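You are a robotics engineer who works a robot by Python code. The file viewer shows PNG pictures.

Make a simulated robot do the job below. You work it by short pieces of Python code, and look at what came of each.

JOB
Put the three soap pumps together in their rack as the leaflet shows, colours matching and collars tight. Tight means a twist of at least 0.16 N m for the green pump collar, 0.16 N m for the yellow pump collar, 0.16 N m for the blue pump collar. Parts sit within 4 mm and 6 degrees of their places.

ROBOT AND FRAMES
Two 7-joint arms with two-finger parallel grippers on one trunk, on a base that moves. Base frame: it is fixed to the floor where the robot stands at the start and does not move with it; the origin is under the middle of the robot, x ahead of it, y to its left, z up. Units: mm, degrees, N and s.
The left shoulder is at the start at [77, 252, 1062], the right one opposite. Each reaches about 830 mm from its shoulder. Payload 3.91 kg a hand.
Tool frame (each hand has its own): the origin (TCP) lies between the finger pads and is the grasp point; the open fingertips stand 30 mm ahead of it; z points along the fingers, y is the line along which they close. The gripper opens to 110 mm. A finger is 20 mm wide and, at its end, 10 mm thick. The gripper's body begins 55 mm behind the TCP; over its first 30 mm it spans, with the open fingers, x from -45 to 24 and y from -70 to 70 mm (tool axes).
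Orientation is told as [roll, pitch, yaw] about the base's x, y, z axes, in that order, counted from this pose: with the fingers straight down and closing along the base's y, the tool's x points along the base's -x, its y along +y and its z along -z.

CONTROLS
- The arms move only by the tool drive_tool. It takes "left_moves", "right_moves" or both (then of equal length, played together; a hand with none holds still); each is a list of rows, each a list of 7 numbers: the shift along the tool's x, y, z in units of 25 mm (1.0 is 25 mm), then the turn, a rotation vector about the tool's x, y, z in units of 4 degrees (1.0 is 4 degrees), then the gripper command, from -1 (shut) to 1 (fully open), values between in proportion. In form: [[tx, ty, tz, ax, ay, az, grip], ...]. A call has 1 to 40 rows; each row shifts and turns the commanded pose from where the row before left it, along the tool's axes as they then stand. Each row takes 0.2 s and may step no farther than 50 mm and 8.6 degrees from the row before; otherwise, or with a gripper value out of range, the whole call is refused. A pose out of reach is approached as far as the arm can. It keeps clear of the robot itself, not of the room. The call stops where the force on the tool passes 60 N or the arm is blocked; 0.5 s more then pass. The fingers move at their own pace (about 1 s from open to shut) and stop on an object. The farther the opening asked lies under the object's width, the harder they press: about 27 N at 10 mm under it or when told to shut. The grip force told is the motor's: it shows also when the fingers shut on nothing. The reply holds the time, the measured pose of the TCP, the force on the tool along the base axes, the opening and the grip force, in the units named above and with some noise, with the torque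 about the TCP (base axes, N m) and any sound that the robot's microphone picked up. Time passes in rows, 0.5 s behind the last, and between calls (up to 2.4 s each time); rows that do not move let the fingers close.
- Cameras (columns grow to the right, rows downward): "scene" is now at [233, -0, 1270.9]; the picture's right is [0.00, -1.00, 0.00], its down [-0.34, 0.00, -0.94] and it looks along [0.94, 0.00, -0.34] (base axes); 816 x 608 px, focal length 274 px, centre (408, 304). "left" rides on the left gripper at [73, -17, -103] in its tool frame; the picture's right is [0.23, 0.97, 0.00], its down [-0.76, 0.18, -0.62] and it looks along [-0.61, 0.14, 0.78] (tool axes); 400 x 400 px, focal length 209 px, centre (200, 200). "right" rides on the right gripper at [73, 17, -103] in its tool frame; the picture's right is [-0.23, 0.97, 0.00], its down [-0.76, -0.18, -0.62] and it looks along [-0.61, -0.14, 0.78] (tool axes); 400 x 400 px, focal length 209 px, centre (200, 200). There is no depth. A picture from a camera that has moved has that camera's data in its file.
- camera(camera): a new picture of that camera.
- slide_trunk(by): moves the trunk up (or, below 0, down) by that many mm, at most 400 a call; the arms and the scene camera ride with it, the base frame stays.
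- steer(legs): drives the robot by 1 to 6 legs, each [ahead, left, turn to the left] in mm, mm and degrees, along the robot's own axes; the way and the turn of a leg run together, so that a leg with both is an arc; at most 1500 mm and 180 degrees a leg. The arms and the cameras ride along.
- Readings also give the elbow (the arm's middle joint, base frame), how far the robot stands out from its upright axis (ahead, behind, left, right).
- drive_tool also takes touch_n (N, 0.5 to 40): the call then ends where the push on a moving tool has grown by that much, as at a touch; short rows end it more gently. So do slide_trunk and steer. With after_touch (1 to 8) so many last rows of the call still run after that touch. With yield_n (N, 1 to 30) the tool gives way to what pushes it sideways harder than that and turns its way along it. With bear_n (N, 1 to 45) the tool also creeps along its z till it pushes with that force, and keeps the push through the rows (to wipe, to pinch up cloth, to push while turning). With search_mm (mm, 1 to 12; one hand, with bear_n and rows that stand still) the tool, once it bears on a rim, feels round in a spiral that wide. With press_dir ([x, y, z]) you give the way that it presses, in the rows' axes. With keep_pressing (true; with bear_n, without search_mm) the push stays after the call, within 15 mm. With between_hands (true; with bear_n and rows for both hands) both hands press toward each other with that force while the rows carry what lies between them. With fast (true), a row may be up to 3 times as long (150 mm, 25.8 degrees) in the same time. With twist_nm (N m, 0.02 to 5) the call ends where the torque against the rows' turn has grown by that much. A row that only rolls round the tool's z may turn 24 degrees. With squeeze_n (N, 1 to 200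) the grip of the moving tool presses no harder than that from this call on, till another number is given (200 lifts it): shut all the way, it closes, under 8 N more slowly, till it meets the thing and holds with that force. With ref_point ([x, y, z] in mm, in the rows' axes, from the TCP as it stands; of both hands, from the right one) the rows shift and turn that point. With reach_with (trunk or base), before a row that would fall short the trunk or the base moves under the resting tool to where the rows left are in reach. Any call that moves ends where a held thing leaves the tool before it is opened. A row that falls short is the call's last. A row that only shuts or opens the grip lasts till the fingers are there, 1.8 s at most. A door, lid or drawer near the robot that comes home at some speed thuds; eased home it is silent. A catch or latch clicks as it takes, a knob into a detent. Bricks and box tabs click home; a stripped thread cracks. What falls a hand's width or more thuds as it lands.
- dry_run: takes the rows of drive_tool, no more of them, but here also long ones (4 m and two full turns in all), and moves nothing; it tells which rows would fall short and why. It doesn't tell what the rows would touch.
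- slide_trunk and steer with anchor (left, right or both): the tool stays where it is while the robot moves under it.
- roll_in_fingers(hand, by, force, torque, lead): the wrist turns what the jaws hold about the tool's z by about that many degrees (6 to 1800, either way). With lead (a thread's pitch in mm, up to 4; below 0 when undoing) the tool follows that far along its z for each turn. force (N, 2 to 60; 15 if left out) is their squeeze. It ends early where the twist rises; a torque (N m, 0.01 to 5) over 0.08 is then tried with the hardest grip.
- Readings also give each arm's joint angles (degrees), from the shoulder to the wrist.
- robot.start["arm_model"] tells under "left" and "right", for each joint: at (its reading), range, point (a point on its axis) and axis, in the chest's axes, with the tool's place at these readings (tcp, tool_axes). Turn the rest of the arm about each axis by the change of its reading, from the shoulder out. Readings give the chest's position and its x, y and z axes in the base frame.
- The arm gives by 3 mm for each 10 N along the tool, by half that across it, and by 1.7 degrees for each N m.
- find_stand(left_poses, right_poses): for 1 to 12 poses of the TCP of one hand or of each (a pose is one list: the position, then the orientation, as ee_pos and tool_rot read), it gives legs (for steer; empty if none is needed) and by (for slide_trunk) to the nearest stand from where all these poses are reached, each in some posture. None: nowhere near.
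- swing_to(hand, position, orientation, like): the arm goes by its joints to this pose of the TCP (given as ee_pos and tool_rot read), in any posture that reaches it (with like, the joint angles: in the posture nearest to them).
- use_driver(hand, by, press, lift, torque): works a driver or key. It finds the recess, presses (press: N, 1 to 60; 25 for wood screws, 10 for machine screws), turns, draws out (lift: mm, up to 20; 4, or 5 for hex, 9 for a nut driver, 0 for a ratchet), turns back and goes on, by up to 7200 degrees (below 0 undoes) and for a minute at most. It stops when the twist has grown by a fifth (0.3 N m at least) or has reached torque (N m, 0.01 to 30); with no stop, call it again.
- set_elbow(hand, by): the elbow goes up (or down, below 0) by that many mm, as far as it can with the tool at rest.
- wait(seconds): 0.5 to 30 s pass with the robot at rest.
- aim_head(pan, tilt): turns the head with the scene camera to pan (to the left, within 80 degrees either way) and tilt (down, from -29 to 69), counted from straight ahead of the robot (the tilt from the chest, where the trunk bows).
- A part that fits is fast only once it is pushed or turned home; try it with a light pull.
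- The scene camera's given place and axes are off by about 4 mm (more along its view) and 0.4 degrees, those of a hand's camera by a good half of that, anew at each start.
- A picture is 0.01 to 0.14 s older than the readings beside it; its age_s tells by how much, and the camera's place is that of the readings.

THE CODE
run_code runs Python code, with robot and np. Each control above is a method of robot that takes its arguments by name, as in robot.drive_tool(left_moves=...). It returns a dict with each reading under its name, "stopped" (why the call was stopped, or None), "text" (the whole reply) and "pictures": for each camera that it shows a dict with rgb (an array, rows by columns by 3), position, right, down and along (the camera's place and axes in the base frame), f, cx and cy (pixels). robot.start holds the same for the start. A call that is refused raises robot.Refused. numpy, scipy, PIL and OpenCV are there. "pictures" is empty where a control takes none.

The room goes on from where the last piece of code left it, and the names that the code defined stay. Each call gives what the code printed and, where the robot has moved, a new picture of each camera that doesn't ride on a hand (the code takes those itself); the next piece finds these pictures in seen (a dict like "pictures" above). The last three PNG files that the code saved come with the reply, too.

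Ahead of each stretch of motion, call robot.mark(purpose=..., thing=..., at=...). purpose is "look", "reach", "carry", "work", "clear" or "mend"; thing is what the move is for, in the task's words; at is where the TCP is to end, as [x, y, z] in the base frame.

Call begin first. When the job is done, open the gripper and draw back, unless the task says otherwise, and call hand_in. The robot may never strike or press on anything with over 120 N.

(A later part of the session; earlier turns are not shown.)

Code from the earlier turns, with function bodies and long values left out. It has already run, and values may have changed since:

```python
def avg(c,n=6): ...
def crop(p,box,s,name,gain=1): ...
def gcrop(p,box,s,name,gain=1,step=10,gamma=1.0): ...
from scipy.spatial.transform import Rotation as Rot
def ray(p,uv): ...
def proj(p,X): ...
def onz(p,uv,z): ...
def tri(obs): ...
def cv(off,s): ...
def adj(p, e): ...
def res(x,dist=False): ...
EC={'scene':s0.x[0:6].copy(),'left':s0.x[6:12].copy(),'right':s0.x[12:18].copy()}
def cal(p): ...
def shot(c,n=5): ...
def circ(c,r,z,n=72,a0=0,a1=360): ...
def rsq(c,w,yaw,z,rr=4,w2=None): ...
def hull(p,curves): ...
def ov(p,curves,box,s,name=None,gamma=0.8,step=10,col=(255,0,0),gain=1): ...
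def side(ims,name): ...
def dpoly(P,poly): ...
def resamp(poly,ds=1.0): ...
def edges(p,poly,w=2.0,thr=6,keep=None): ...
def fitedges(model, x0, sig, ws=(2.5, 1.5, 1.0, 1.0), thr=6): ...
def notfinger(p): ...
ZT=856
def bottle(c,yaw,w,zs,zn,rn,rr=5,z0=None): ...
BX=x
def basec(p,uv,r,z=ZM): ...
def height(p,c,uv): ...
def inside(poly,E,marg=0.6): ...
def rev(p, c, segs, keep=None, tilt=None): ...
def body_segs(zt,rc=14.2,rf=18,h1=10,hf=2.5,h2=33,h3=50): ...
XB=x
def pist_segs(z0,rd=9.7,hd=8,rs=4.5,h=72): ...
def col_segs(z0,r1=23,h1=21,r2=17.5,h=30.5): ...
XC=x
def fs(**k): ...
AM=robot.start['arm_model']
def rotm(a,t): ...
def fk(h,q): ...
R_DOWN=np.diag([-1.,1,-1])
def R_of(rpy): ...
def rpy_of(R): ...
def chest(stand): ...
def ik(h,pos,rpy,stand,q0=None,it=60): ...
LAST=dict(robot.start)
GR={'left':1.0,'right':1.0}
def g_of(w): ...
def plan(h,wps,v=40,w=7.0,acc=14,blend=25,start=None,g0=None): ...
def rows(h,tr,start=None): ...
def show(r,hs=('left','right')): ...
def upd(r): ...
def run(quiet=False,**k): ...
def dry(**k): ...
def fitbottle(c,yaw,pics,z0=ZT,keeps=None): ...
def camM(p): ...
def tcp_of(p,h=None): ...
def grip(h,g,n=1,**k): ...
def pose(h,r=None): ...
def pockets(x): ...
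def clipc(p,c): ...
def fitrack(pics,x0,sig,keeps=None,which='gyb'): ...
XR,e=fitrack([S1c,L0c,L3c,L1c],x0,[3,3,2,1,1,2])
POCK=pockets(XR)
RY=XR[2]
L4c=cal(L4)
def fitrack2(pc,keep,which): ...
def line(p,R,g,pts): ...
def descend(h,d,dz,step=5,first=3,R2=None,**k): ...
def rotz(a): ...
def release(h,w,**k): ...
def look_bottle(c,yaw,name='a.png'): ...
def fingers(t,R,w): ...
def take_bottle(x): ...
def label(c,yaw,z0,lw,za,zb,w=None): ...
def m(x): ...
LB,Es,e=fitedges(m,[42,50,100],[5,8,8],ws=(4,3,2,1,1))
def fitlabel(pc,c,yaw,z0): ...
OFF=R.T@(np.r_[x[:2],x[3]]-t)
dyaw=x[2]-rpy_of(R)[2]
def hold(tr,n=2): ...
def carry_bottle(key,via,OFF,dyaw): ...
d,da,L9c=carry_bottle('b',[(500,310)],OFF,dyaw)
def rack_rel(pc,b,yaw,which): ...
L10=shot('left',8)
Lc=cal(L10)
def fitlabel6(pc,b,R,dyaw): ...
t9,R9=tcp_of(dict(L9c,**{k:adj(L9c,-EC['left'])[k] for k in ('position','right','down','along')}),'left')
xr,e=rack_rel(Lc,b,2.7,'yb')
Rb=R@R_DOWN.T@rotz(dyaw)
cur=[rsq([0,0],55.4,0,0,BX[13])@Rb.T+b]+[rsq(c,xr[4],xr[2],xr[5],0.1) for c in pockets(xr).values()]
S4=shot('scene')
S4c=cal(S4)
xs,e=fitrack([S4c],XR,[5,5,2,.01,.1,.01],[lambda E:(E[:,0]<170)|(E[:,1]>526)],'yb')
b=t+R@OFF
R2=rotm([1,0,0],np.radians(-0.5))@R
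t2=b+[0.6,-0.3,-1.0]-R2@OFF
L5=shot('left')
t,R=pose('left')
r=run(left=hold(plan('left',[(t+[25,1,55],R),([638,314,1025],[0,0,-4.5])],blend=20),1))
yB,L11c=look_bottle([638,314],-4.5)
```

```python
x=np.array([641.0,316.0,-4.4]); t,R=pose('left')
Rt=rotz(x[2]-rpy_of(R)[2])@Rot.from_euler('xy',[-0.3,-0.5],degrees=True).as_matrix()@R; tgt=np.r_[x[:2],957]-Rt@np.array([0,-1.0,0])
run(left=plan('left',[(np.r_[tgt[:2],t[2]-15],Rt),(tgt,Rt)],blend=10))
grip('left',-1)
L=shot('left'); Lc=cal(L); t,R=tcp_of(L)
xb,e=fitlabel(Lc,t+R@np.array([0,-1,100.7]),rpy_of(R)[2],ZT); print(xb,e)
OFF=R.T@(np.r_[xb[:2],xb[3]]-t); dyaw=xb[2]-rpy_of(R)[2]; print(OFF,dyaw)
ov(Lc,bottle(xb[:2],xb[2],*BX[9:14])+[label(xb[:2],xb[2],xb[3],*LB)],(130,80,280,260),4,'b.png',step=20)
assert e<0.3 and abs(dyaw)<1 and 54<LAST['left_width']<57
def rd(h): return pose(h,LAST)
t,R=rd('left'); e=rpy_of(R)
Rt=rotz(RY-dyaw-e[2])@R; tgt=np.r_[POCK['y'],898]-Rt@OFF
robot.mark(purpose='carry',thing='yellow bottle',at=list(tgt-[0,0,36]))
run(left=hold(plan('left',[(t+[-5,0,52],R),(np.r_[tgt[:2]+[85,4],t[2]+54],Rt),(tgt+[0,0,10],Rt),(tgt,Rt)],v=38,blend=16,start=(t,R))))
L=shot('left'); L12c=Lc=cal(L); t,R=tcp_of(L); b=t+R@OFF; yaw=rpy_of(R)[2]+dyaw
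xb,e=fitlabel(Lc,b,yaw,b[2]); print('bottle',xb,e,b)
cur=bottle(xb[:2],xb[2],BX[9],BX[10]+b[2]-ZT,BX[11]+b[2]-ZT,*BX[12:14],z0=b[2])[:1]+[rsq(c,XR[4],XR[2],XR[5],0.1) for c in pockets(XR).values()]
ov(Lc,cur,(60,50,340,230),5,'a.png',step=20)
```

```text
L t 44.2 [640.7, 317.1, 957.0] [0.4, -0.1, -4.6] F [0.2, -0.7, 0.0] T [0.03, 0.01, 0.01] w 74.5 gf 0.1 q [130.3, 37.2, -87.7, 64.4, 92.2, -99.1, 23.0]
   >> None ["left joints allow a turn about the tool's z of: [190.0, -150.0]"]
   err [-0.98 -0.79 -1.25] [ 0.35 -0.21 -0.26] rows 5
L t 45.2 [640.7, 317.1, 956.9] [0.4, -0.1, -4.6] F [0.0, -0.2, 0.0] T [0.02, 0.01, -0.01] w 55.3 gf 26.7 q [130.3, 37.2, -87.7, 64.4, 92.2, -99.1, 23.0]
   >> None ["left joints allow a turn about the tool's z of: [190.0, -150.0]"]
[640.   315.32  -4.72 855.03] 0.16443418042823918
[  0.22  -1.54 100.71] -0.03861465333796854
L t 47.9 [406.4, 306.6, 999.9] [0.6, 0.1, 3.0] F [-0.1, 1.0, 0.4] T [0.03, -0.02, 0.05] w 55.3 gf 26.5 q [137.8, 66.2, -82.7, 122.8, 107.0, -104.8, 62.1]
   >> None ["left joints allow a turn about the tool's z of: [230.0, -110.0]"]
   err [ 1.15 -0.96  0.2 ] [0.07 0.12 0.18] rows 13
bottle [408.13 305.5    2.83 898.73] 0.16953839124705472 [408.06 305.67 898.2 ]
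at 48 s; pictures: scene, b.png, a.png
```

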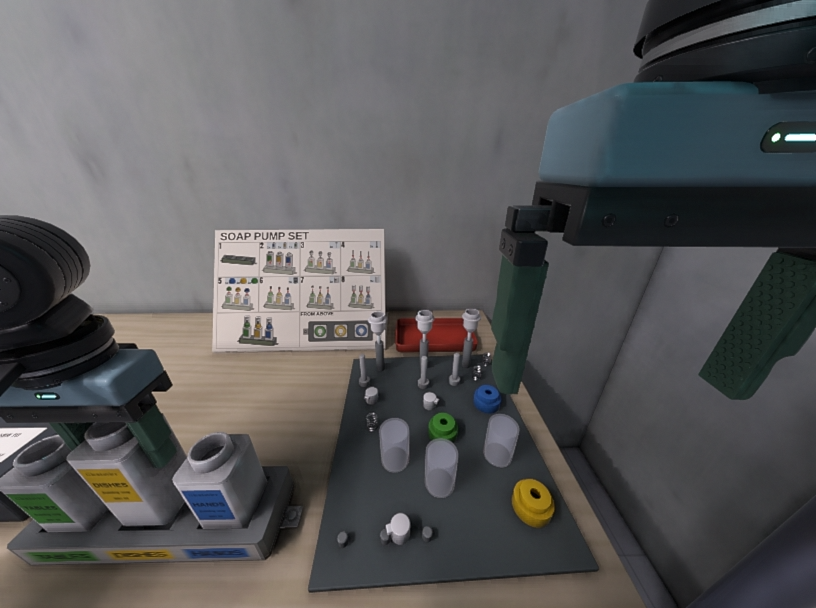

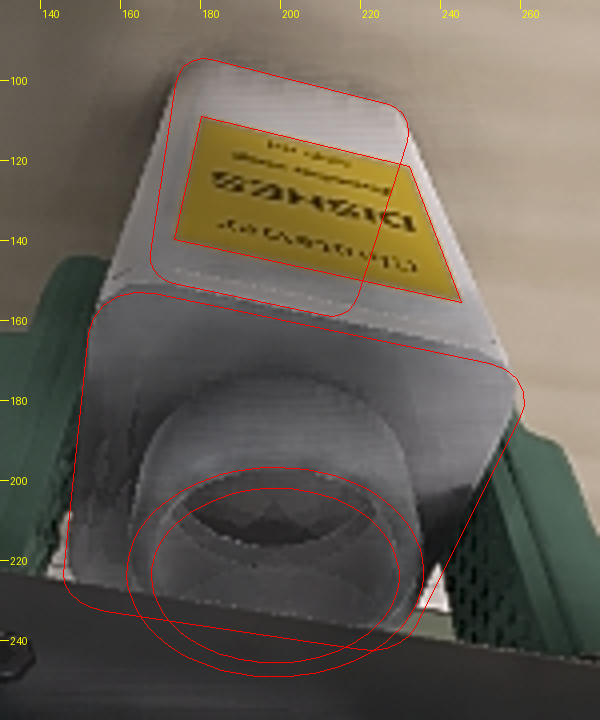

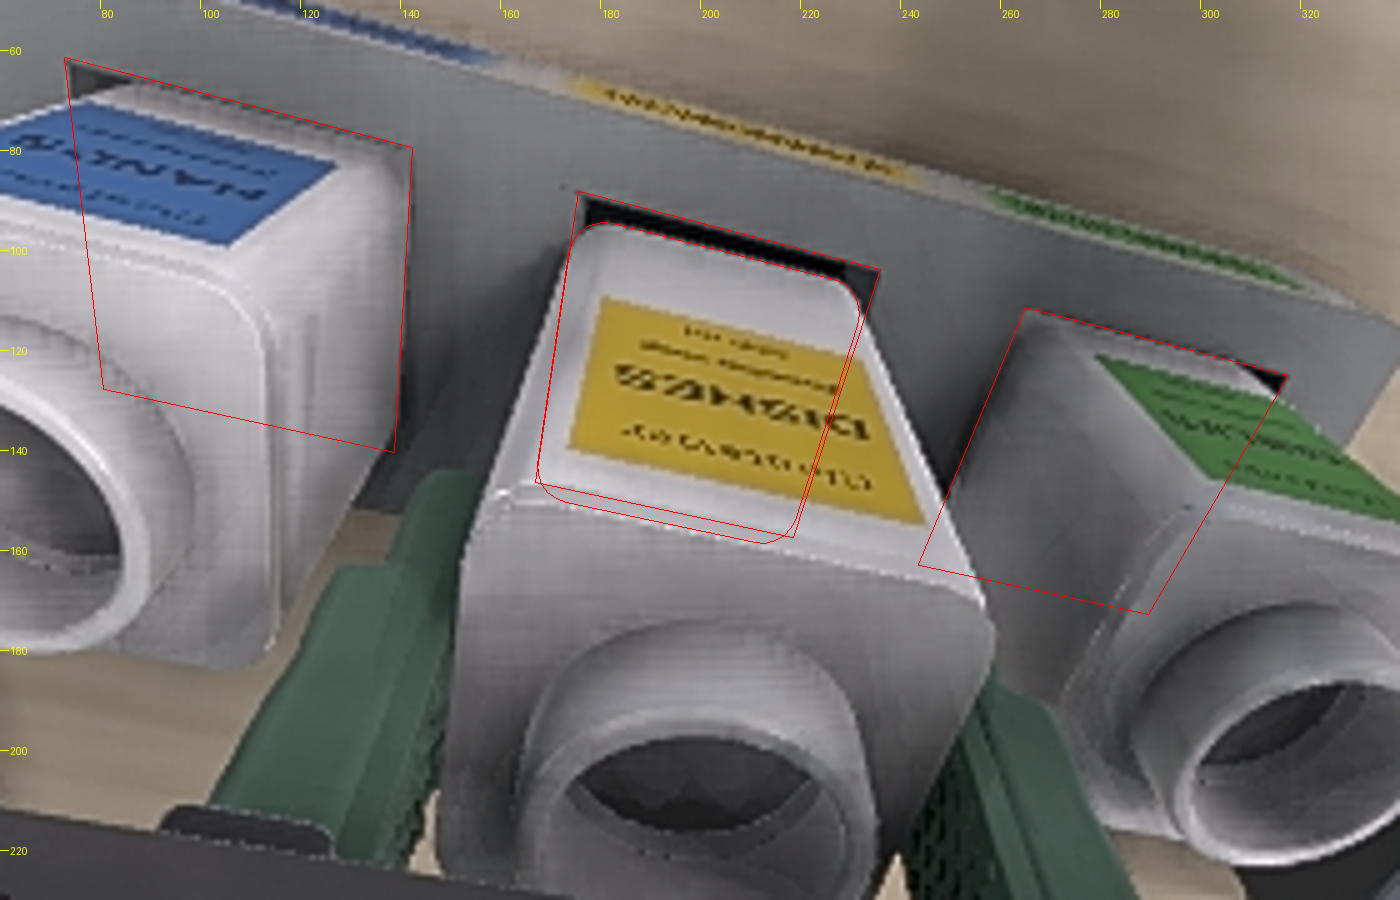

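```python
def kk(E):
    u,v=E[:,0],E[:,1]
    return ((u>172)&(u<240)&(v<88+(u-175)*0.26+1.5))|((u<180)&(u>170)&(v<96))|((u>230)&(u<240)&(v<112))|((u<85)&(v<68))|((u>308)&(v<130))
for sz in (0.01,3):
    xr,e=fitrack([L12c],XR,[3,3,.3,.01,.1,sz],[kk],'gyb'); print(xr,e,xr[:2]-xb[:2])
def kk4(E):
    u,v=E[:,0],E[:,1]
    return ((u>172)&(u<240)&(v<88+(u-175)*0.26+1.5))|((u<180)&(u>170)&(v<96))|((u>230)&(u<240)&(v<112))|((u<85)&(v<72))
xr,e=fitrack([L4c],XR,[3,3,.3,.01,.1,3],[kk4],'gy'); x4,e4=fitlabel(L4c,[404.5,394.5],3.1,898.7); print(pockets(xr)['g'],xr,x4)
```

```text
[407.52 306.95   2.8   87.07  57.39 891.43] 0.191109005742347 [-0.61  1.45]
[407.62 306.95   2.78  87.07  57.45 891.13] 0.2026281613792586 [-0.51  1.45]
[403.01 394.9 ] [407.12 307.93   2.7   87.07  57.47 891.07] [404.28 394.79   3.42 898.61]
at 48 s; pictures: none, as the robot has not moved
```

```python
r=descend('left',[-0.7,1.3],41,first=1.5,touch_n=9)
L5=shot('left'); gcrop(L5,(60,60,340,260),4,'a.png',step=20)
```

```text
L t 49.2 [408.3, 308.2, 997.6] [0.6, -0.4, 3.0] F [0.5, -0.2, 1.2] T [-0.01, -0.05, -0.02] w 55.3 gf 26.7 q [137.3, 66.6, -82.5, 123.3, 106.4, -104.4, 62.2]
   >> stopped in row 4 (left hand): the force on the tool changed by as much as was asked; the commanded pose now lies on the row's line, as far along as the tool got ["left joints allow a turn about the tool's z of: [230.0, -110.0]", "stopped in row 4 (left hand): the force on the tool changed by as much as was asked; the commanded pose now lies on the row's line, as far along as the tool got"]
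   err [ 0.01 -0.24 38.57] [-0.04 -0.46  0.03] rows 9
   sank 2.4338227685227594
at 49 s; pictures: scene, a.png
```

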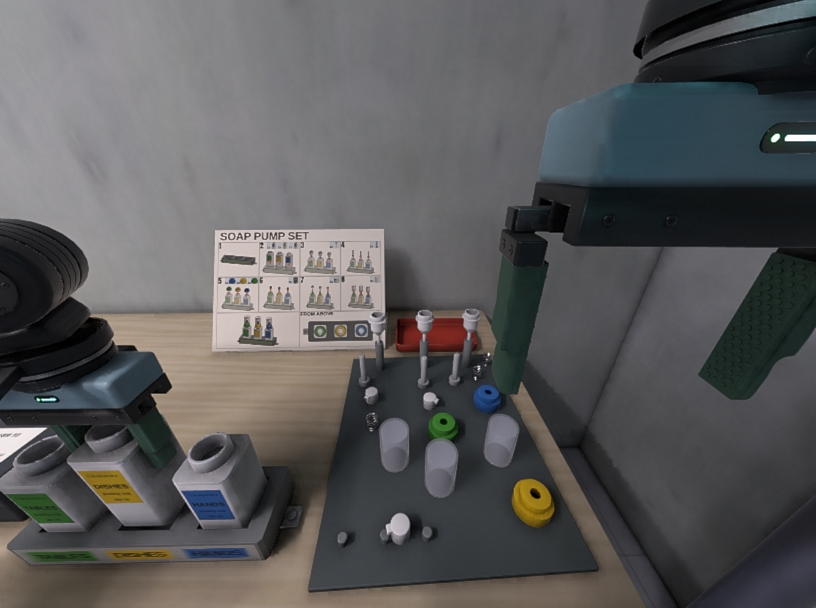

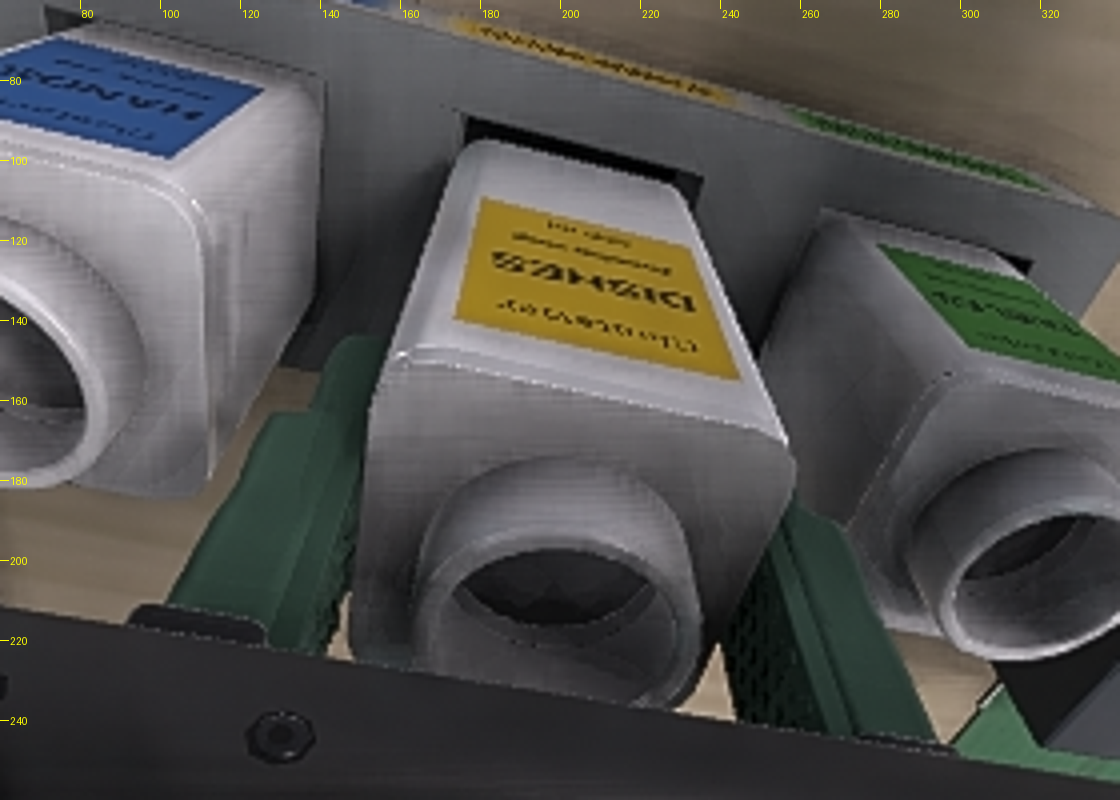

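```python
L=shot('left',8); L13c=Lc=cal(L); t,R=tcp_of(L); b=t+R@OFF; yaw=rpy_of(R)[2]+dyaw; print(t,rpy_of(R),b)
print(fitlabel6(Lc,b,R,dyaw))
xr,e=fitrack([Lc],XR,[3,3,.3,.01,.1,3],[kk],'gyb'); print(xr,e,xr[:2]-b[:2])
S4=shot('scene');S4c=cal(S4); 
side([gcrop(Lc,(165,80,245,125),9,None),gcrop(L12c,(165,80,245,125),9,None)],'a.png')
gcrop(S4,(90,460,220,550),9,'b.png')
gcrop(S4,(208,225,392,358),7,'c.png')
```

```text
[407.58 307.44 996.49] [ 0.41 -0.44  2.93] [408.18 306.65 895.77]
(array([ 0.1 , -0.08,  0.5 , -0.41, -0.05, -0.01]), np.float64(0.1619014554578974))
[407.06 307.02   2.74  87.07  57.51 891.03] 0.21813810668952147 [-1.12  0.37]
at 49 s; pictures: a.png, b.png, c.png
```

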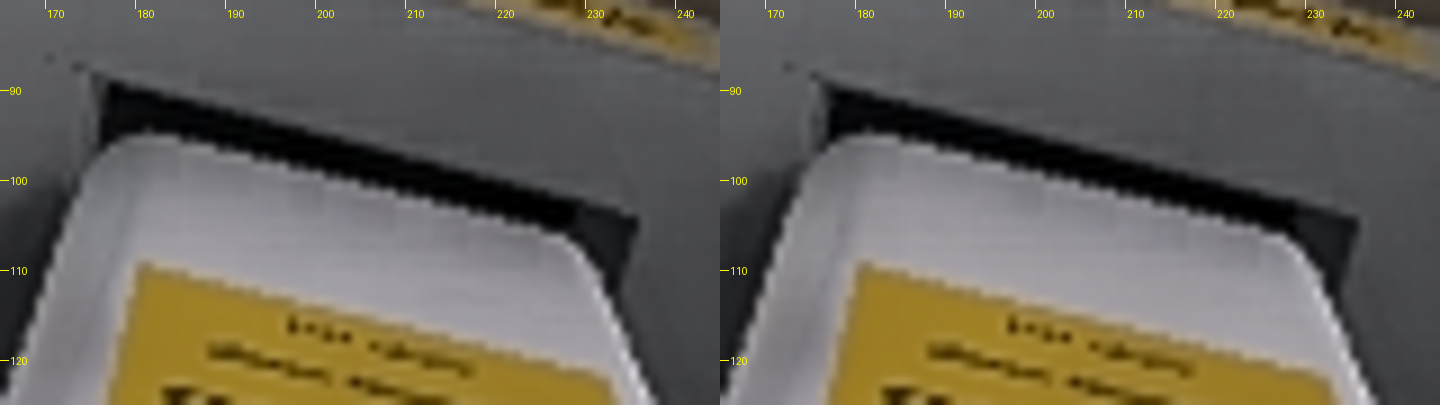

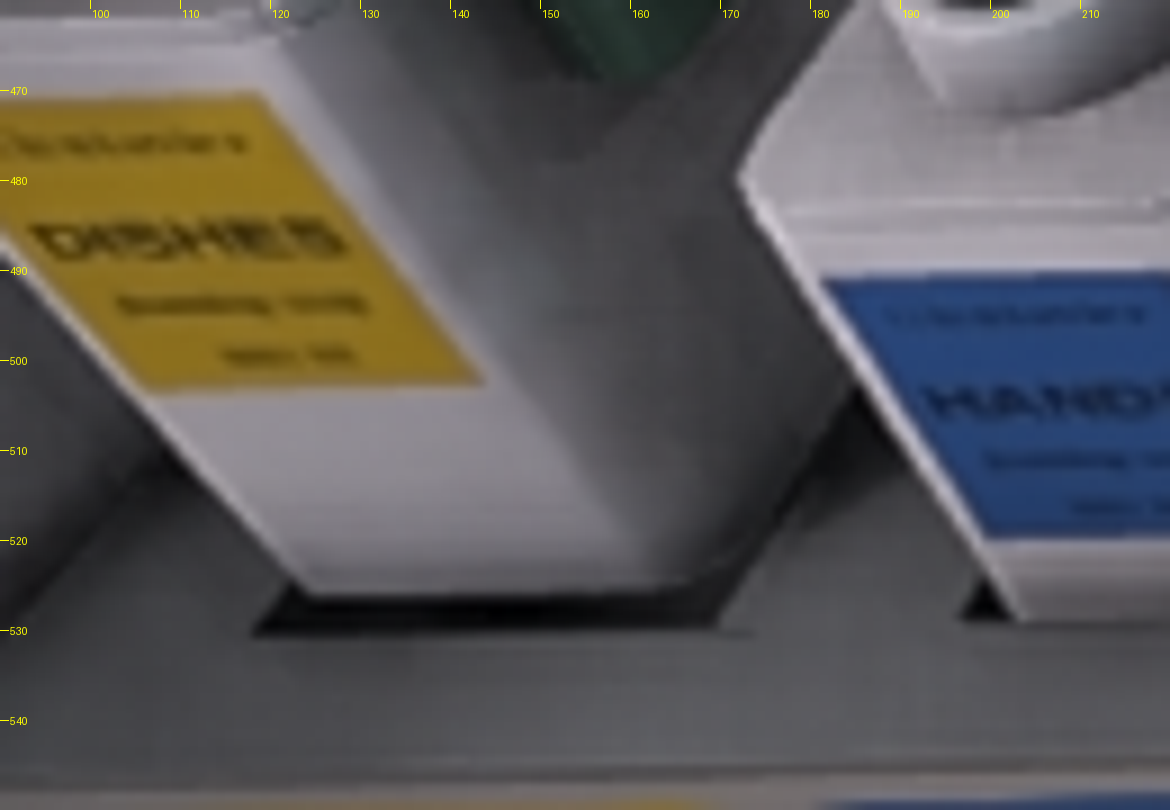

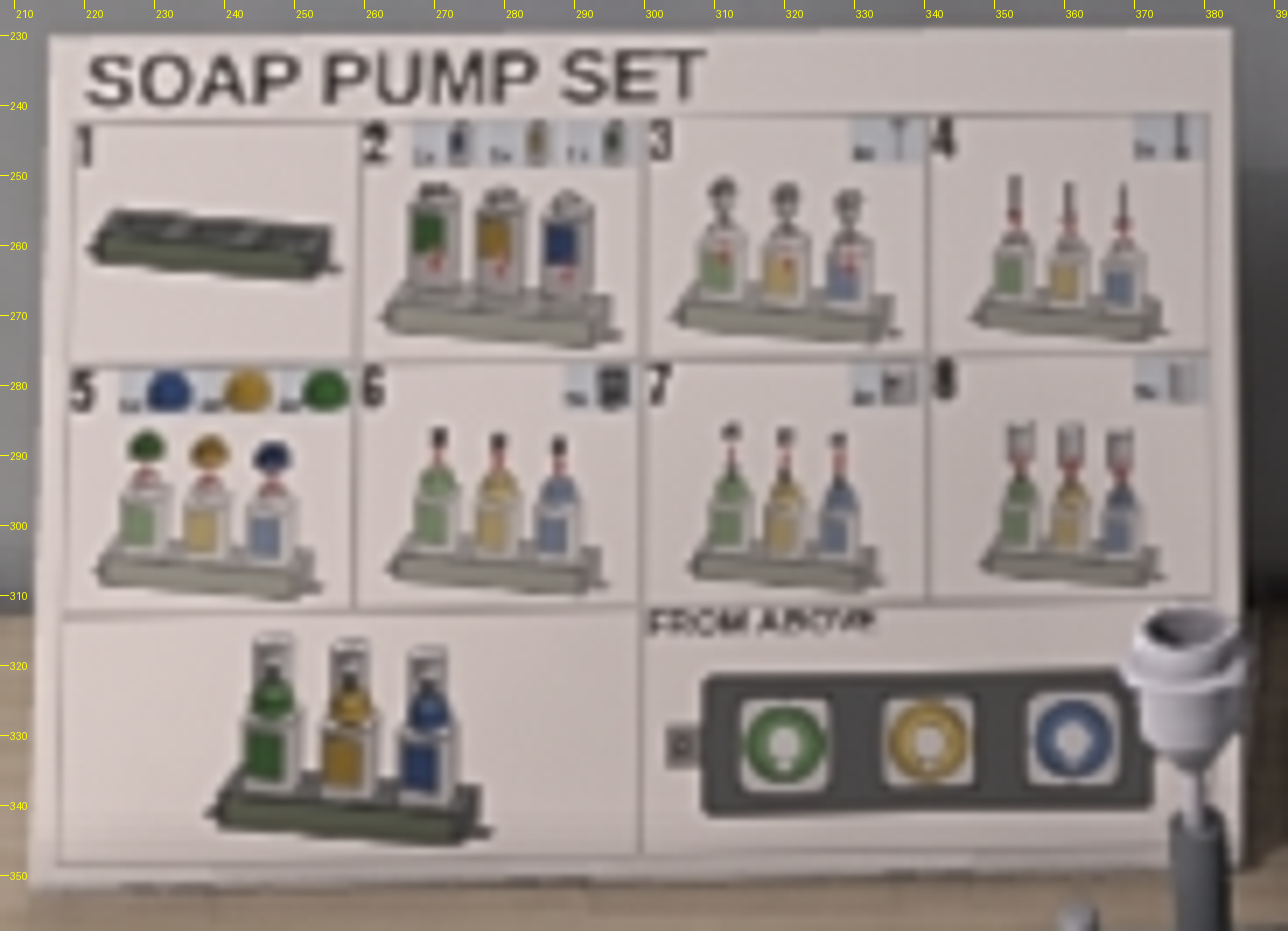

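```python
t,R=pose('left')
r=run(left=hold([(t+[-0.85,0.1,-1.5],R,-1)],1))
L=shot('left',8); Lc=cal(L); t,R=tcp_of(L); b=t+R@OFF; print(t,rpy_of(R),b)
xr,e=fitrack([Lc],XR,[3,3,.3,.01,.1,3],[kk],'gyb'); print(xr,e,xr[:2]-b[:2]); d=xr[:2]-b[:2]
if np.abs(d).max()<0.7:
    r=descend('left',d*0.7,37,first=1.5,touch_n=9)
L5=shot('left'); gcrop(L5,(60,60,340,260),4,'a.png',step=20)
```

```text
L t 49.9 [406.9, 308.4, 996.0] [0.5, 0.0, 3.0] F [-0.4, 0.0, -0.1] T [0.01, -0.01, -0.03] w 55.3 gf 27.2 q [137.1, 66.7, -82.6, 123.4, 106.5, -104.4, 62.1]
   >> None ["left joints allow a turn about the tool's z of: [230.0, -110.0]"]
   err [-1.15  0.79 -1.06] [-0.01  0.44  0.  ] rows 2
[405.59 308.33 993.93] [ 0.42 -0.    2.94] [405.41 307.53 893.21]
[406.43 307.11   2.75  87.07  57.48 891.11] 0.21716027767461216 [ 1.02 -0.42]
at 50 s; pictures: scene, a.png
```

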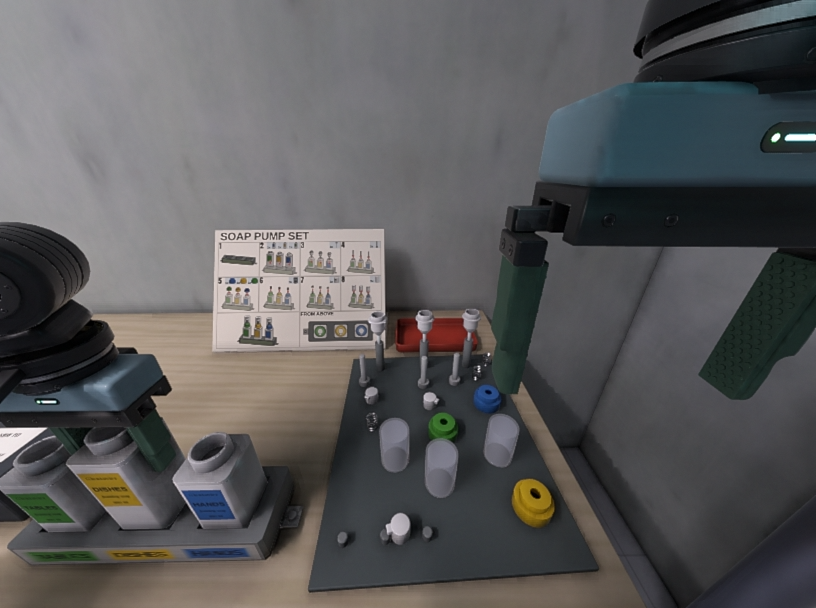

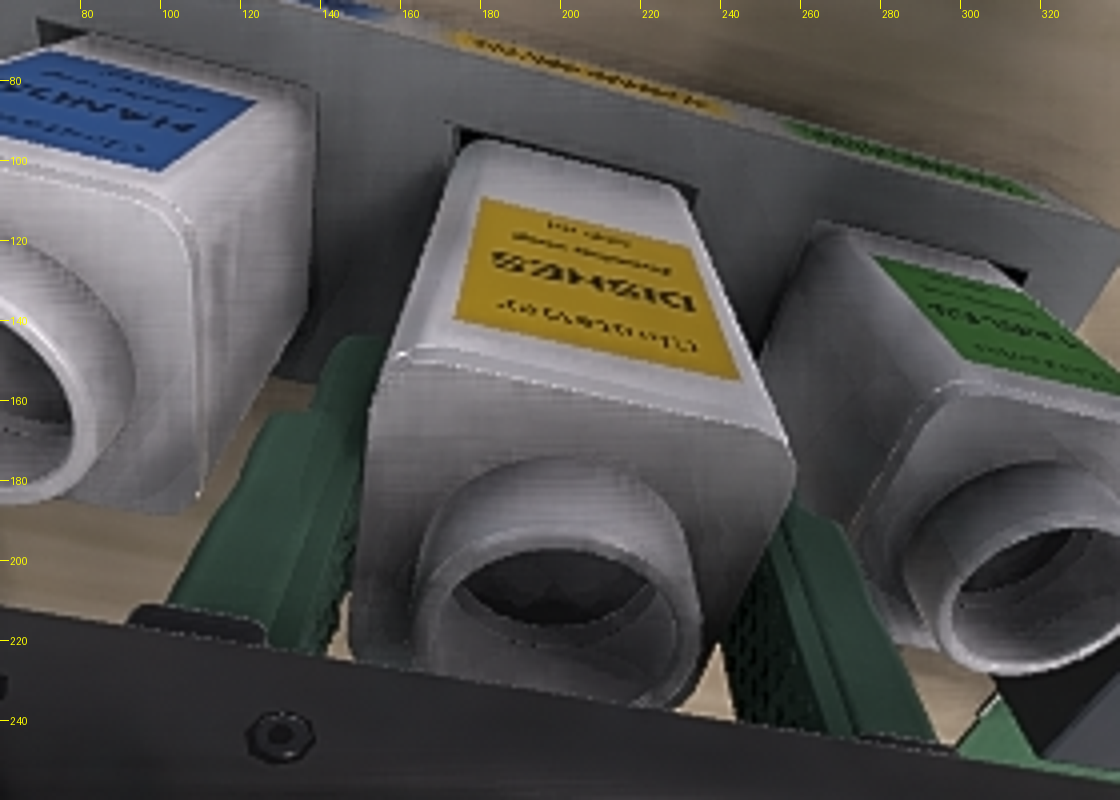

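```python
def down(h,d,zs,R2=None,**k):
    t,R=pose(h); R2=R if R2 is None else R2
    tr=[(t+np.array([d[0],d[1],-z]),R2,GR[h]) for z in zs]
    z0=LAST[h+'_ee_pos'][2]
    r=run(**{h:tr},quiet=True,**k); show(r,[h]); print('   sank',round(z0-r[h+'_ee_pos'][2],1),'of',zs[-1]); return r
r=down('left',[0.35,-0.25],[0.8,2.2,4,7,12,17,22,27,31,34,36],touch_n=9)
L5=shot('left'); gcrop(L5,(60,60,340,260),4,'a.png',step=20)
```

```text
L t 52.8 [406.8, 307.5, 962.6] [0.3, -0.2, 3.0] F [0.3, 0.8, 1.1] T [0.01, 0.0, -0.03] w 55.3 gf 27.6 q [133.1, 68.0, -83.8, 125.5, 102.5, -100.8, 62.0]
   >> stopped in row 11 (left hand): the force on the tool changed by as much as was asked; the commanded pose now lies on the row's line, as far along as the tool got ["left joints allow a turn about the tool's z of: [230.0, -110.0]", "stopped in row 11 (left hand): the force on the tool changed by as much as was asked; the commanded pose now lies on the row's line, as far along as the tool got"]
   sank 33.4 of 36
at 53 s; pictures: scene, a.png
```

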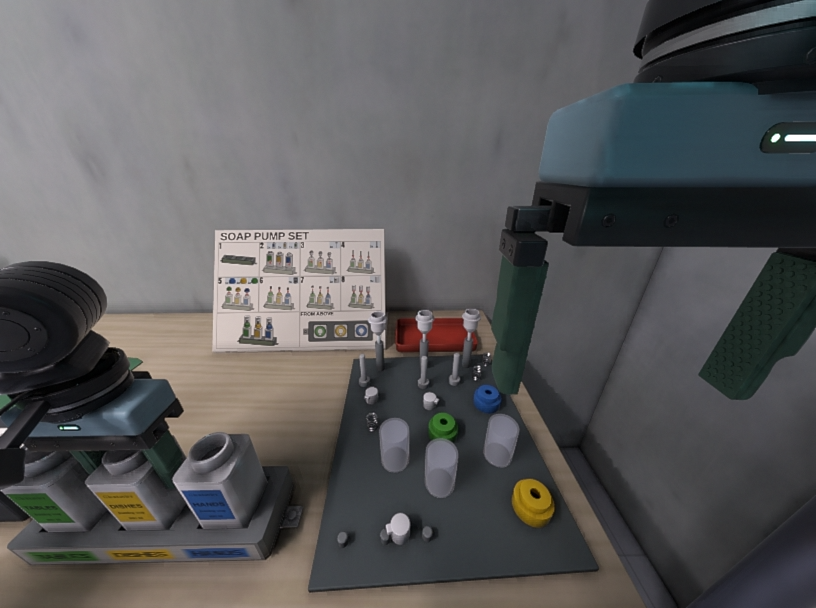

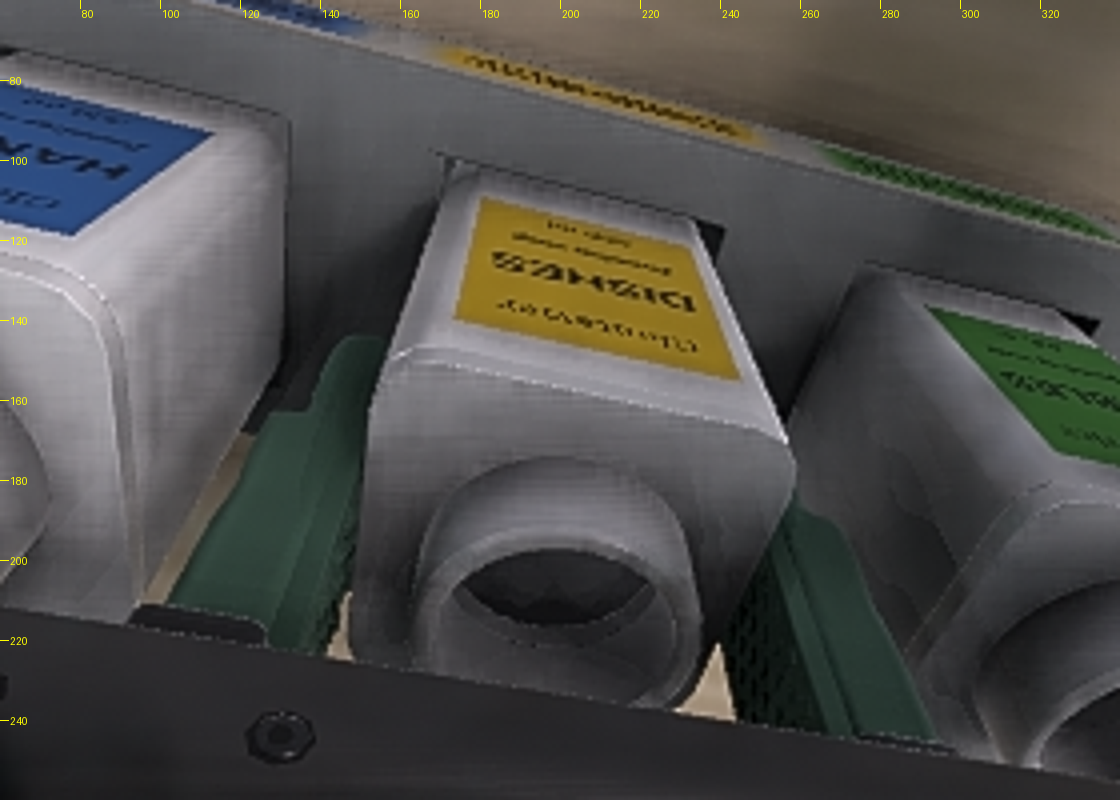

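```python
import time
def ik(h,pos,rpy,stand,q0=None,it=40,marg=3,ch=None):
    Rc,pc=chest(stand) if ch is None else ch
    pt=Rc.T@(np.array(pos)-pc);Rt=Rc.T@(R_of(rpy) if np.ndim(rpy)==1 else rpy);rg=np.array(AM[h]['range']);lo=rg[:,0]+marg;hi=rg[:,1]-marg
    q=np.clip(np.array(AM[h]['at'] if q0 is None else q0,float),lo,hi)
    for _ in range(it):
        p,R,P,A=fk(h,q); e=np.r_[pt-p,200*Rot.from_matrix(Rt@R.T).as_rotvec()]
        if np.linalg.norm(e)<0.05: break
        J=np.vstack([np.cross(A,p-P).T,200*A.T])*np.pi/180; free=np.ones(7,bool)
        for _2 in range(4):
            Jf=J*free; dq=Jf.T@np.linalg.solve(Jf@Jf.T+0.02*np.eye(6),e)
            bad=((q<=lo+1e-6)&(dq<0))|((q>=hi-1e-6)&(dq>0))
            if not (bad&free).any(): break
            free&=~bad
        dq*=min(1,15/max(np.abs(dq).max(),1e-9)); q=np.clip(q+dq,lo,hi)
    return q,np.linalg.norm(e),Rc@P[3]+pc
PR=[[403,393,1010],[403,393,1165],[411,219,1010],[411,219,1165],[696,77,1017],[696,77,1100],[715,-111,1100],[720,-156,900],[433,-151,892],[398,17,892]]
t0=time.time(); res_=[]
for x in (20,50):
  for y in (75,125,175,225):
    for hd in (0,8,16,24):
      for dz in (110,160):
        st=(x,y,hd,dz); out=[ik('right',p,[0,0,15],st,marg=4) for p in PR]
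        res_.append((sum(o[1] for o in out),st,[round(o[1]) for o in out],[round(o[0][3]) for o in out]))
res_.sort(key=lambda a:a[0])
for a in res_[:14]: print(round(a[0],1),*a[1:])
print(time.time()-t0)
```

```text
0.0 (20, 175, 8, 110) [0, 0, 0, 0, 0, 0, 0, 0, 0, 0] [79, 69, 114, 105, 61, 56, 54, 52, 130, 137]
0.1 (20, 225, 8, 110) [0, 0, 0, 0, 0, 0, 0, 0, 0, 0] [91, 82, 122, 112, 65, 60, 51, 47, 126, 139]
0.1 (20, 225, 0, 110) [0, 0, 0, 0, 0, 0, 0, 0, 0, 0] [83, 73, 114, 105, 48, 42, 29, 18, 121, 132]
0.1 (20, 125, 16, 160) [0, 0, 0, 0, 0, 0, 0, 0, 0, 0] [75, 69, 114, 109, 70, 68, 71, 64, 133, 136]
0.1 (20, 225, 8, 160) [0, 0, 0, 0, 0, 0, 0, 0, 0, 0] [92, 87, 122, 117, 65, 63, 55, 41, 123, 135]
0.1 (50, 225, 8, 160) [0, 0, 0, 0, 0, 0, 0, 0, 0, 0] [96, 91, 127, 121, 76, 74, 67, 57, 128, 140]
0.1 (20, 175, 8, 160) [0, 0, 0, 0, 0, 0, 0, 0, 0, 0] [79, 74, 114, 109, 61, 59, 58, 47, 126, 133]
0.1 (20, 75, 24, 160) [0, 0, 0, 0, 0, 0, 0, 0, 0, 0] [70, 64, 112, 107, 76, 74, 81, 75, 139, 138]
0.1 (50, 225, 0, 110) [0, 0, 0, 0, 0, 0, 0, 0, 0, 0] [88, 78, 119, 110, 62, 57, 50, 46, 127, 137]
0.1 (50, 175, 8, 160) [0, 0, 0, 0, 0, 0, 0, 0, 0, 0] [84, 79, 119, 114, 72, 71, 70, 61, 132, 138]
0.1 (20, 175, 16, 160) [0, 0, 0, 0, 0, 0, 0, 0, 0, 0] [89, 84, 122, 117, 74, 73, 70, 61, 131, 139]
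0.1 (50, 225, 0, 160) [0, 0, 0, 0, 0, 0, 0, 0, 0, 0] [88, 83, 119, 114, 62, 61, 54, 41, 123, 134]
0.7 (20, 125, 16, 110) [0, 0, 0, 0, 0, 0, 0, 0, 0, 1] [75, 64, 114, 104, 69, 65, 68, 67, 137, 140]
2.3 (20, 225, 16, 160) [0, 0, 0, 0, 0, 0, 0, 0, 0, 2] [100, 95, 129, 124, 77, 76, 67, 56, 127, 140]
9.758508205413818
at 53 s; pictures: none, as the robot has not moved
```

```python
robot.mark(purpose='clear',thing='yellow bottle',at=[407,307,1160])
release('left',66)
t,R=rd('left')
run(left=plan('left',[(t+[0,0,66],R)],start=(t,R)))
r=upd(robot.slide_trunk(by=130)); show(r); print([l for l in r['text'].split('\n') if l.startswith(('trunk','robot','chest','head','stands'))])
L=shot('left'); gcrop(L,(0,0,400,260),3,'a.png',step=20)
```

```text
L t 54.8 [407.1, 309.8, 1031.4] [0.2, -0.2, 3.0] F [-0.7, -0.9, 0.0] T [-0.01, -0.02, -0.01] w 66.5 gf 0.1 q [138.8, 65.0, -78.4, 120.3, 109.9, -108.9, 62.4]
   >> None ["left joints allow a turn about the tool's z of: [230.0, -110.0]"]
   err [ 0.86 -0.22  0.71] [-0.13  0.07 -0.15] rows 5
L t 56.9 [406.9, 309.7, 1158.9] [0.2, -0.2, 3.0] F [0.4, 0.6, 0.2] T [0.0, 0.02, -0.03] w 66.5 gf 0.1 q [111.8, 60.0, -63.2, 114.8, 103.1, -115.1, 60.9]
R t 56.9 [350.6, -109.4, 1304.0] [0.0, 0.0, 0.0] F [0.0, 0.8, 0.5] T [0.02, -0.02, 0.01] w 110.0 gf 0.1 q [138.1, 27.2, -68.4, 102.1, 124.6, -115.2, 87.8]
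['trunk travel left (down, up): [-452.0, 63.0]', 'robot x, y, heading: [1.1, -2.8, -0.1]', 'stands out: [459.0, 280.0, 603.0, 450.0]', 'chest position: [27.2, 0.9, 1200.4]', 'chest axes: [[0.9375, 0.0, -0.3481], [0.0, 1.0, -0.0001], [0.3481, 0.0001, 0.9375]]', 'head pan, tilt: [1.8, 26.8]']
at 57 s; pictures: scene, a.png
```

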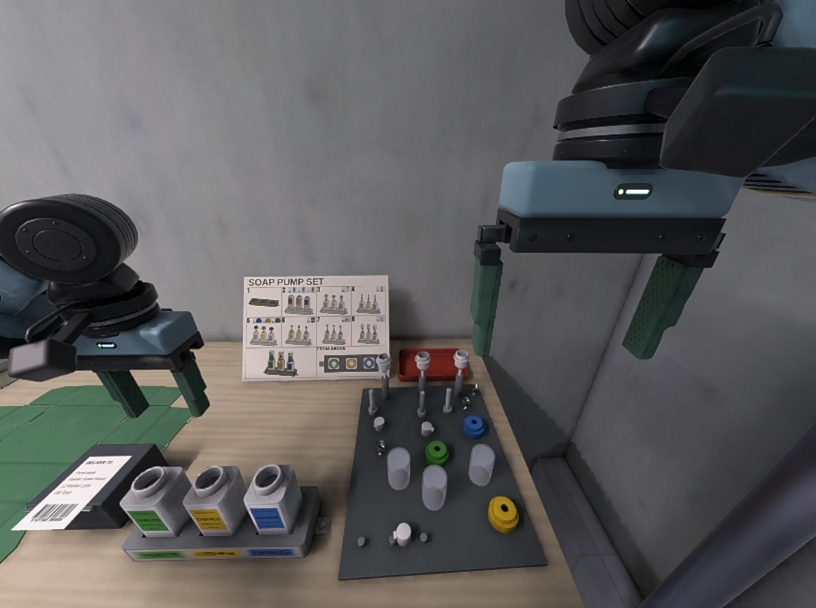

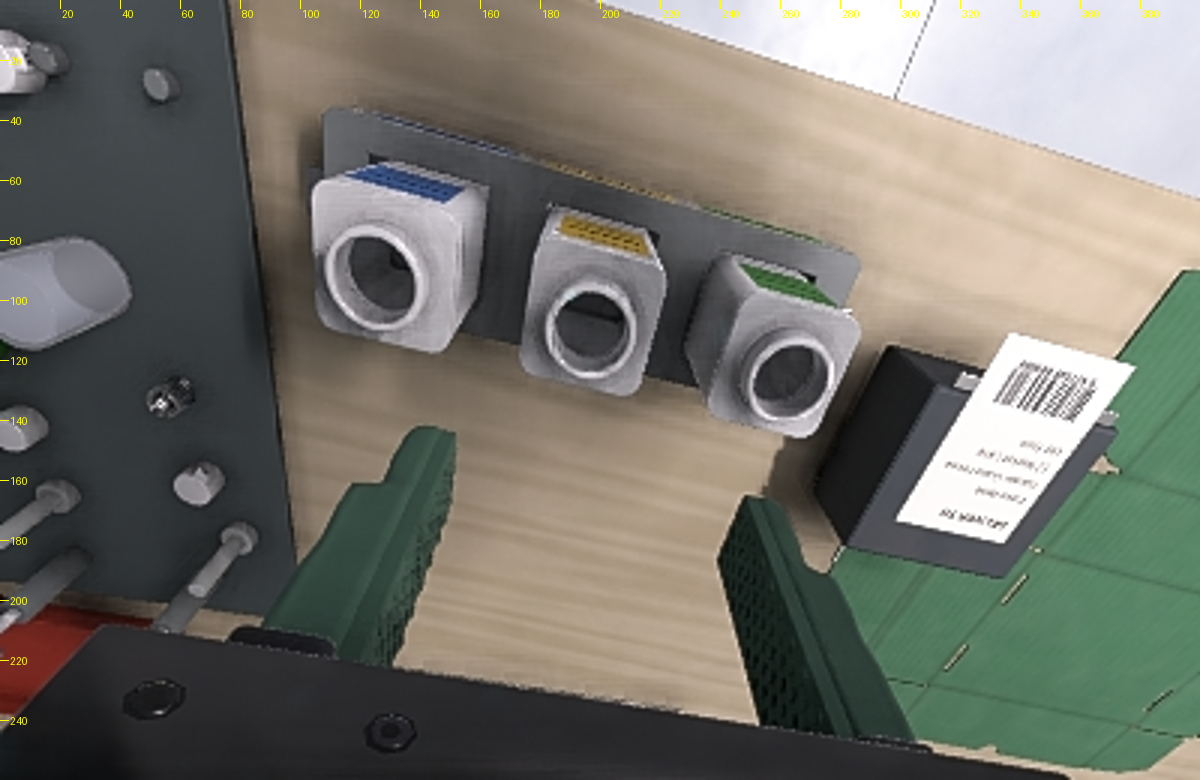

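```python
L14=L; S5=shot('scene'); R1=shot('right')
CH_R=np.array(LAST['chest axes']).T; CH_P=np.array(LAST['chest position'])
q0=LAST['right_joint angles']
print(CH_R@fk('right',q0)[0]+CH_P)
res_=[]
for x in (20,50,75):
  for y in (150,185,220):
    for hd in (0,5,10,15):
        st=(x,y,hd,0); out=[ik('right',p,[0,0,10],st,q0=q0,marg=5) for p in PR]
        res_.append((sum(o[1] for o in out),st,[round(o[1]) for o in out],[round(o[0][3]) for o in out]))
res_.sort(key=lambda a:round(a[0]))
for a in res_[:24]: print(round(a[0],1),*a[1:])
print(fs(right_poses=[p+[0,0,10] for p in PR]))
gcrop(R1,(0,0,400,260),3,'a.png',step=20)
```

```text
[ 349.44 -108.91 1302.97]
0.3 (20, 150, 10, 0) [0, 0, 0, 0, 0, 0, 0, 0, 0, 0] [68, 59, 106, 99, 47, 43, 45, 39, 125, 130]
0.1 (20, 150, 15, 0) [0, 0, 0, 0, 0, 0, 0, 0, 0, 0] [74, 66, 111, 104, 58, 55, 56, 51, 129, 134]
0.0 (20, 185, 10, 0) [0, 0, 0, 0, 0, 0, 0, 0, 0, 0] [78, 70, 112, 105, 52, 48, 44, 35, 124, 132]
0.0 (20, 185, 15, 0) [0, 0, 0, 0, 0, 0, 0, 0, 0, 0] [84, 76, 117, 110, 62, 59, 54, 48, 127, 136]
0.1 (20, 220, 10, 0) [0, 0, 0, 0, 0, 0, 0, 0, 0, 0] [87, 79, 117, 110, 55, 51, 41, 29, 121, 133]
0.0 (20, 220, 15, 0) [0, 0, 0, 0, 0, 0, 0, 0, 0, 0] [92, 85, 122, 114, 64, 61, 52, 43, 124, 137]
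0.1 (50, 150, 10, 0) [0, 0, 0, 0, 0, 0, 0, 0, 0, 0] [73, 65, 111, 104, 61, 58, 60, 56, 131, 135]
0.4 (50, 150, 15, 0) [0, 0, 0, 0, 0, 0, 0, 0, 0, 0] [79, 71, 116, 108, 70, 67, 68, 64, 135, 139]
0.1 (50, 185, 5, 0) [0, 0, 0, 0, 0, 0, 0, 0, 0, 0] [78, 70, 113, 105, 55, 52, 49, 42, 126, 133]
0.1 (50, 185, 10, 0) [0, 0, 0, 0, 0, 0, 0, 0, 0, 0] [83, 75, 117, 110, 65, 62, 59, 53, 129, 137]
0.1 (50, 220, 5, 0) [0, 0, 0, 0, 0, 0, 0, 0, 0, 0] [87, 79, 118, 110, 59, 55, 47, 38, 123, 134]
0.0 (50, 220, 10, 0) [0, 0, 0, 0, 0, 0, 0, 0, 0, 0] [92, 84, 122, 115, 68, 64, 57, 50, 127, 138]
0.0 (75, 185, 5, 0) [0, 0, 0, 0, 0, 0, 0, 0, 0, 0] [82, 74, 117, 109, 66, 62, 61, 56, 130, 137]
0.0 (75, 220, 0, 0) [0, 0, 0, 0, 0, 0, 0, 0, 0, 0] [86, 78, 118, 110, 60, 56, 49, 41, 124, 135]
0.1 (75, 220, 5, 0) [0, 0, 0, 0, 0, 0, 0, 0, 0, 0] [91, 83, 122, 114, 68, 65, 59, 52, 128, 139]
1.5 (50, 220, 0, 0) [0, 0, 0, 0, 0, 0, 0, 1, 0, 0] [82, 74, 113, 106, 48, 43, 32, 11, 120, 130]
1.0 (75, 150, 10, 0) [0, 0, 0, 0, 0, 0, 0, 0, 0, 1] [77, 69, 115, 108, 70, 67, 70, 66, 136, 139]
4.8 (20, 185, 5, 0) [0, 0, 0, 0, 0, 0, 0, 5, 0, 0] [72, 63, 107, 100, 39, 33, 27, 7, 120, 127]
8.1 (50, 185, 15, 0) [0, 0, 0, 0, 0, 0, 0, 0, 0, 8] [88, 81, 122, 114, 73, 70, 67, 62, 132, 139]
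9.5 (75, 185, 10, 0) [0, 0, 0, 0, 0, 0, 0, 0, 0, 9] [87, 79, 121, 113, 74, 71, 69, 64, 134, 139]
12.2 (20, 220, 5, 0) [0, 0, 0, 0, 0, 0, 0, 12, 0, 0] [81, 74, 113, 105, 43, 38, 21, 8, 118, 129]
12.6 (50, 220, 15, 0) [0, 0, 0, 0, 0, 0, 0, 0, 0, 12] [96, 89, 127, 119, 75, 72, 65, 58, 130, 139]
14.8 (75, 220, 10, 0) [0, 0, 0, 0, 0, 0, 0, 0, 0, 15] [95, 88, 126, 119, 76, 73, 67, 61, 131, 139]
16.2 (75, 150, 15, 0) [0, 0, 0, 0, 0, 0, 0, 0, 0, 16] [82, 74, 119, 112, 78, 75, 76, 73, 139, 139]
legs: [[75.0, 150.0, 0.0], [0.0, 0.0, 15.0]]
by: 0.0
at 57 s; pictures: scene, a.png
```

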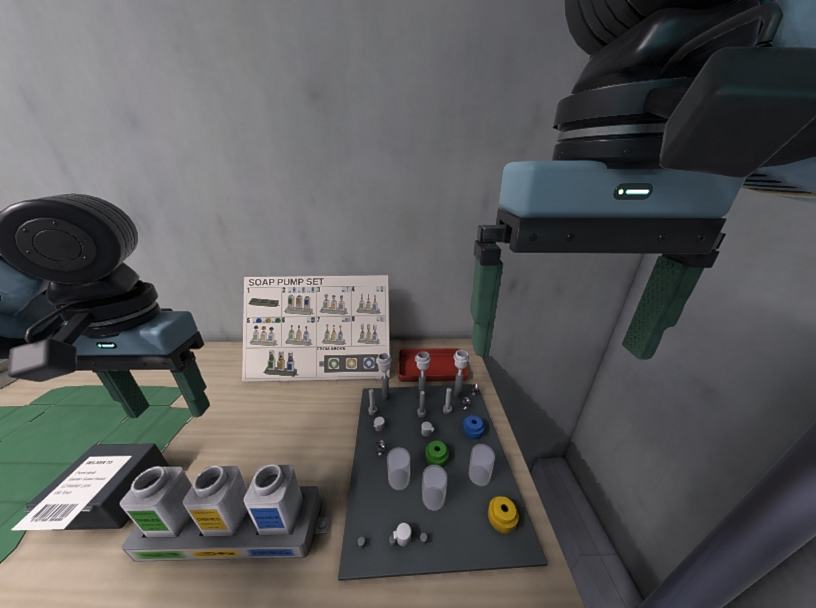

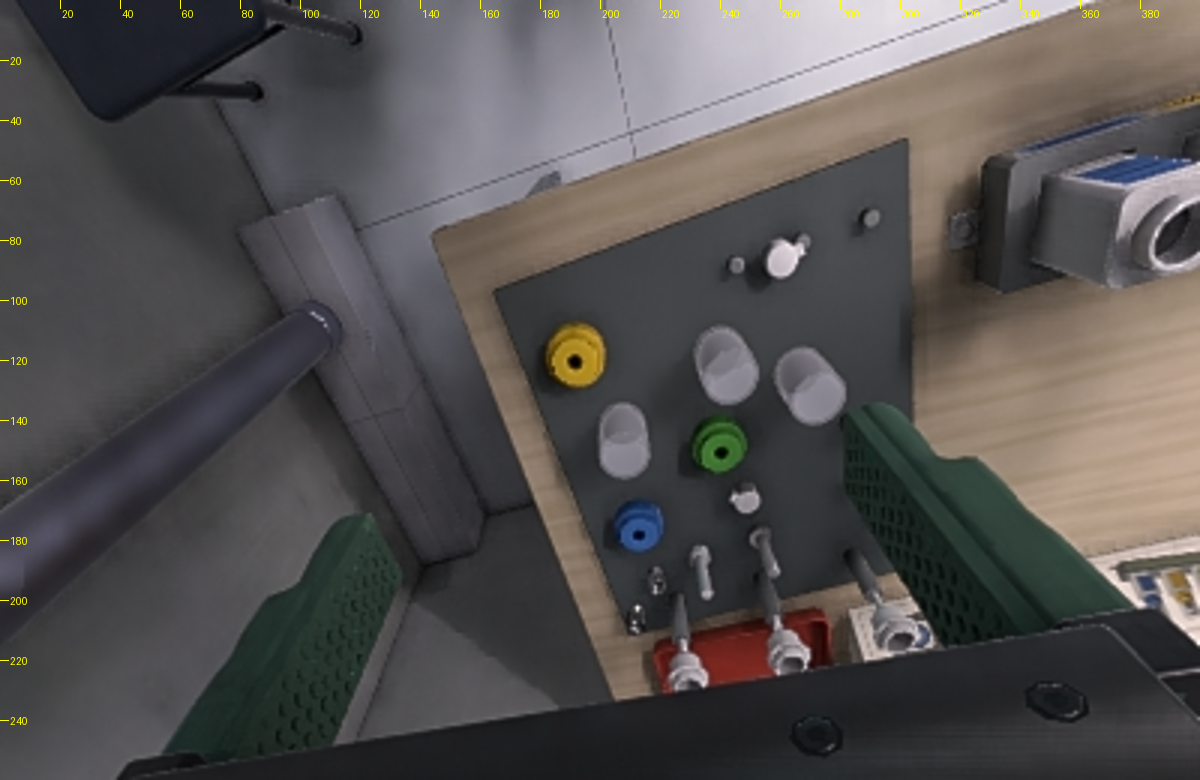

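```python
robot.mark(purpose='reach',thing='pump body',at=[696,77,1017])
r=upd(robot.steer(legs=[[60,172,10]])); show(r); print([l for l in r['text'].split('\n') if l.startswith(('trunk','robot','chest','head','stands'))])
S6=shot('scene'); R2=shot('right'); L15=shot('left')
S6c=cal(S6)
cur=[rsq(c,XR[4],XR[2],XR[5],0.1) for c in POCK.values()]+[circ(c,15,992) for c in POCK.values()]+[circ(XB[2*i:2*i+2],14.5,996) for i in range(3)]+[circ(XC[2*i:2*i+2],18,888) for i in range(3)]
ov(S6c,cur,(200,300,816,608),2.4,'a.png',step=20)
```

```text
L t 59.5 [392.2, 547.3, 1160.7] [0.4, -0.3, 13.0] F [0.7, 0.3, 0.1] T [-0.01, 0.01, -0.03] w 66.5 gf 0.1 q [112.0, 59.9, -63.2, 114.7, 103.0, -115.3, 60.9]
R t 59.5 [408.6, 125.1, 1305.8] [-0.1, -0.1, 10.0] F [-0.6, -0.3, 0.2] T [0.0, 0.01, 0.02] w 110.0 gf 0.0 q [138.2, 27.1, -68.4, 102.1, 124.6, -115.2, 87.8]
['trunk travel left (down, up): [-452.0, 63.0]', 'robot x, y, heading: [41.1, 173.5, 10.1]', 'stands out: [458.0, 280.0, 603.0, 450.0]', 'chest position: [73.0, 176.2, 1201.0]', 'chest axes: [[0.9235, 0.1626, -0.3476], [-0.1735, 0.9848, -0.0003], [0.3422, 0.0606, 0.9377]]', 'head pan, tilt: [1.8, 26.8]']
at 59 s; pictures: scene, a.png
```

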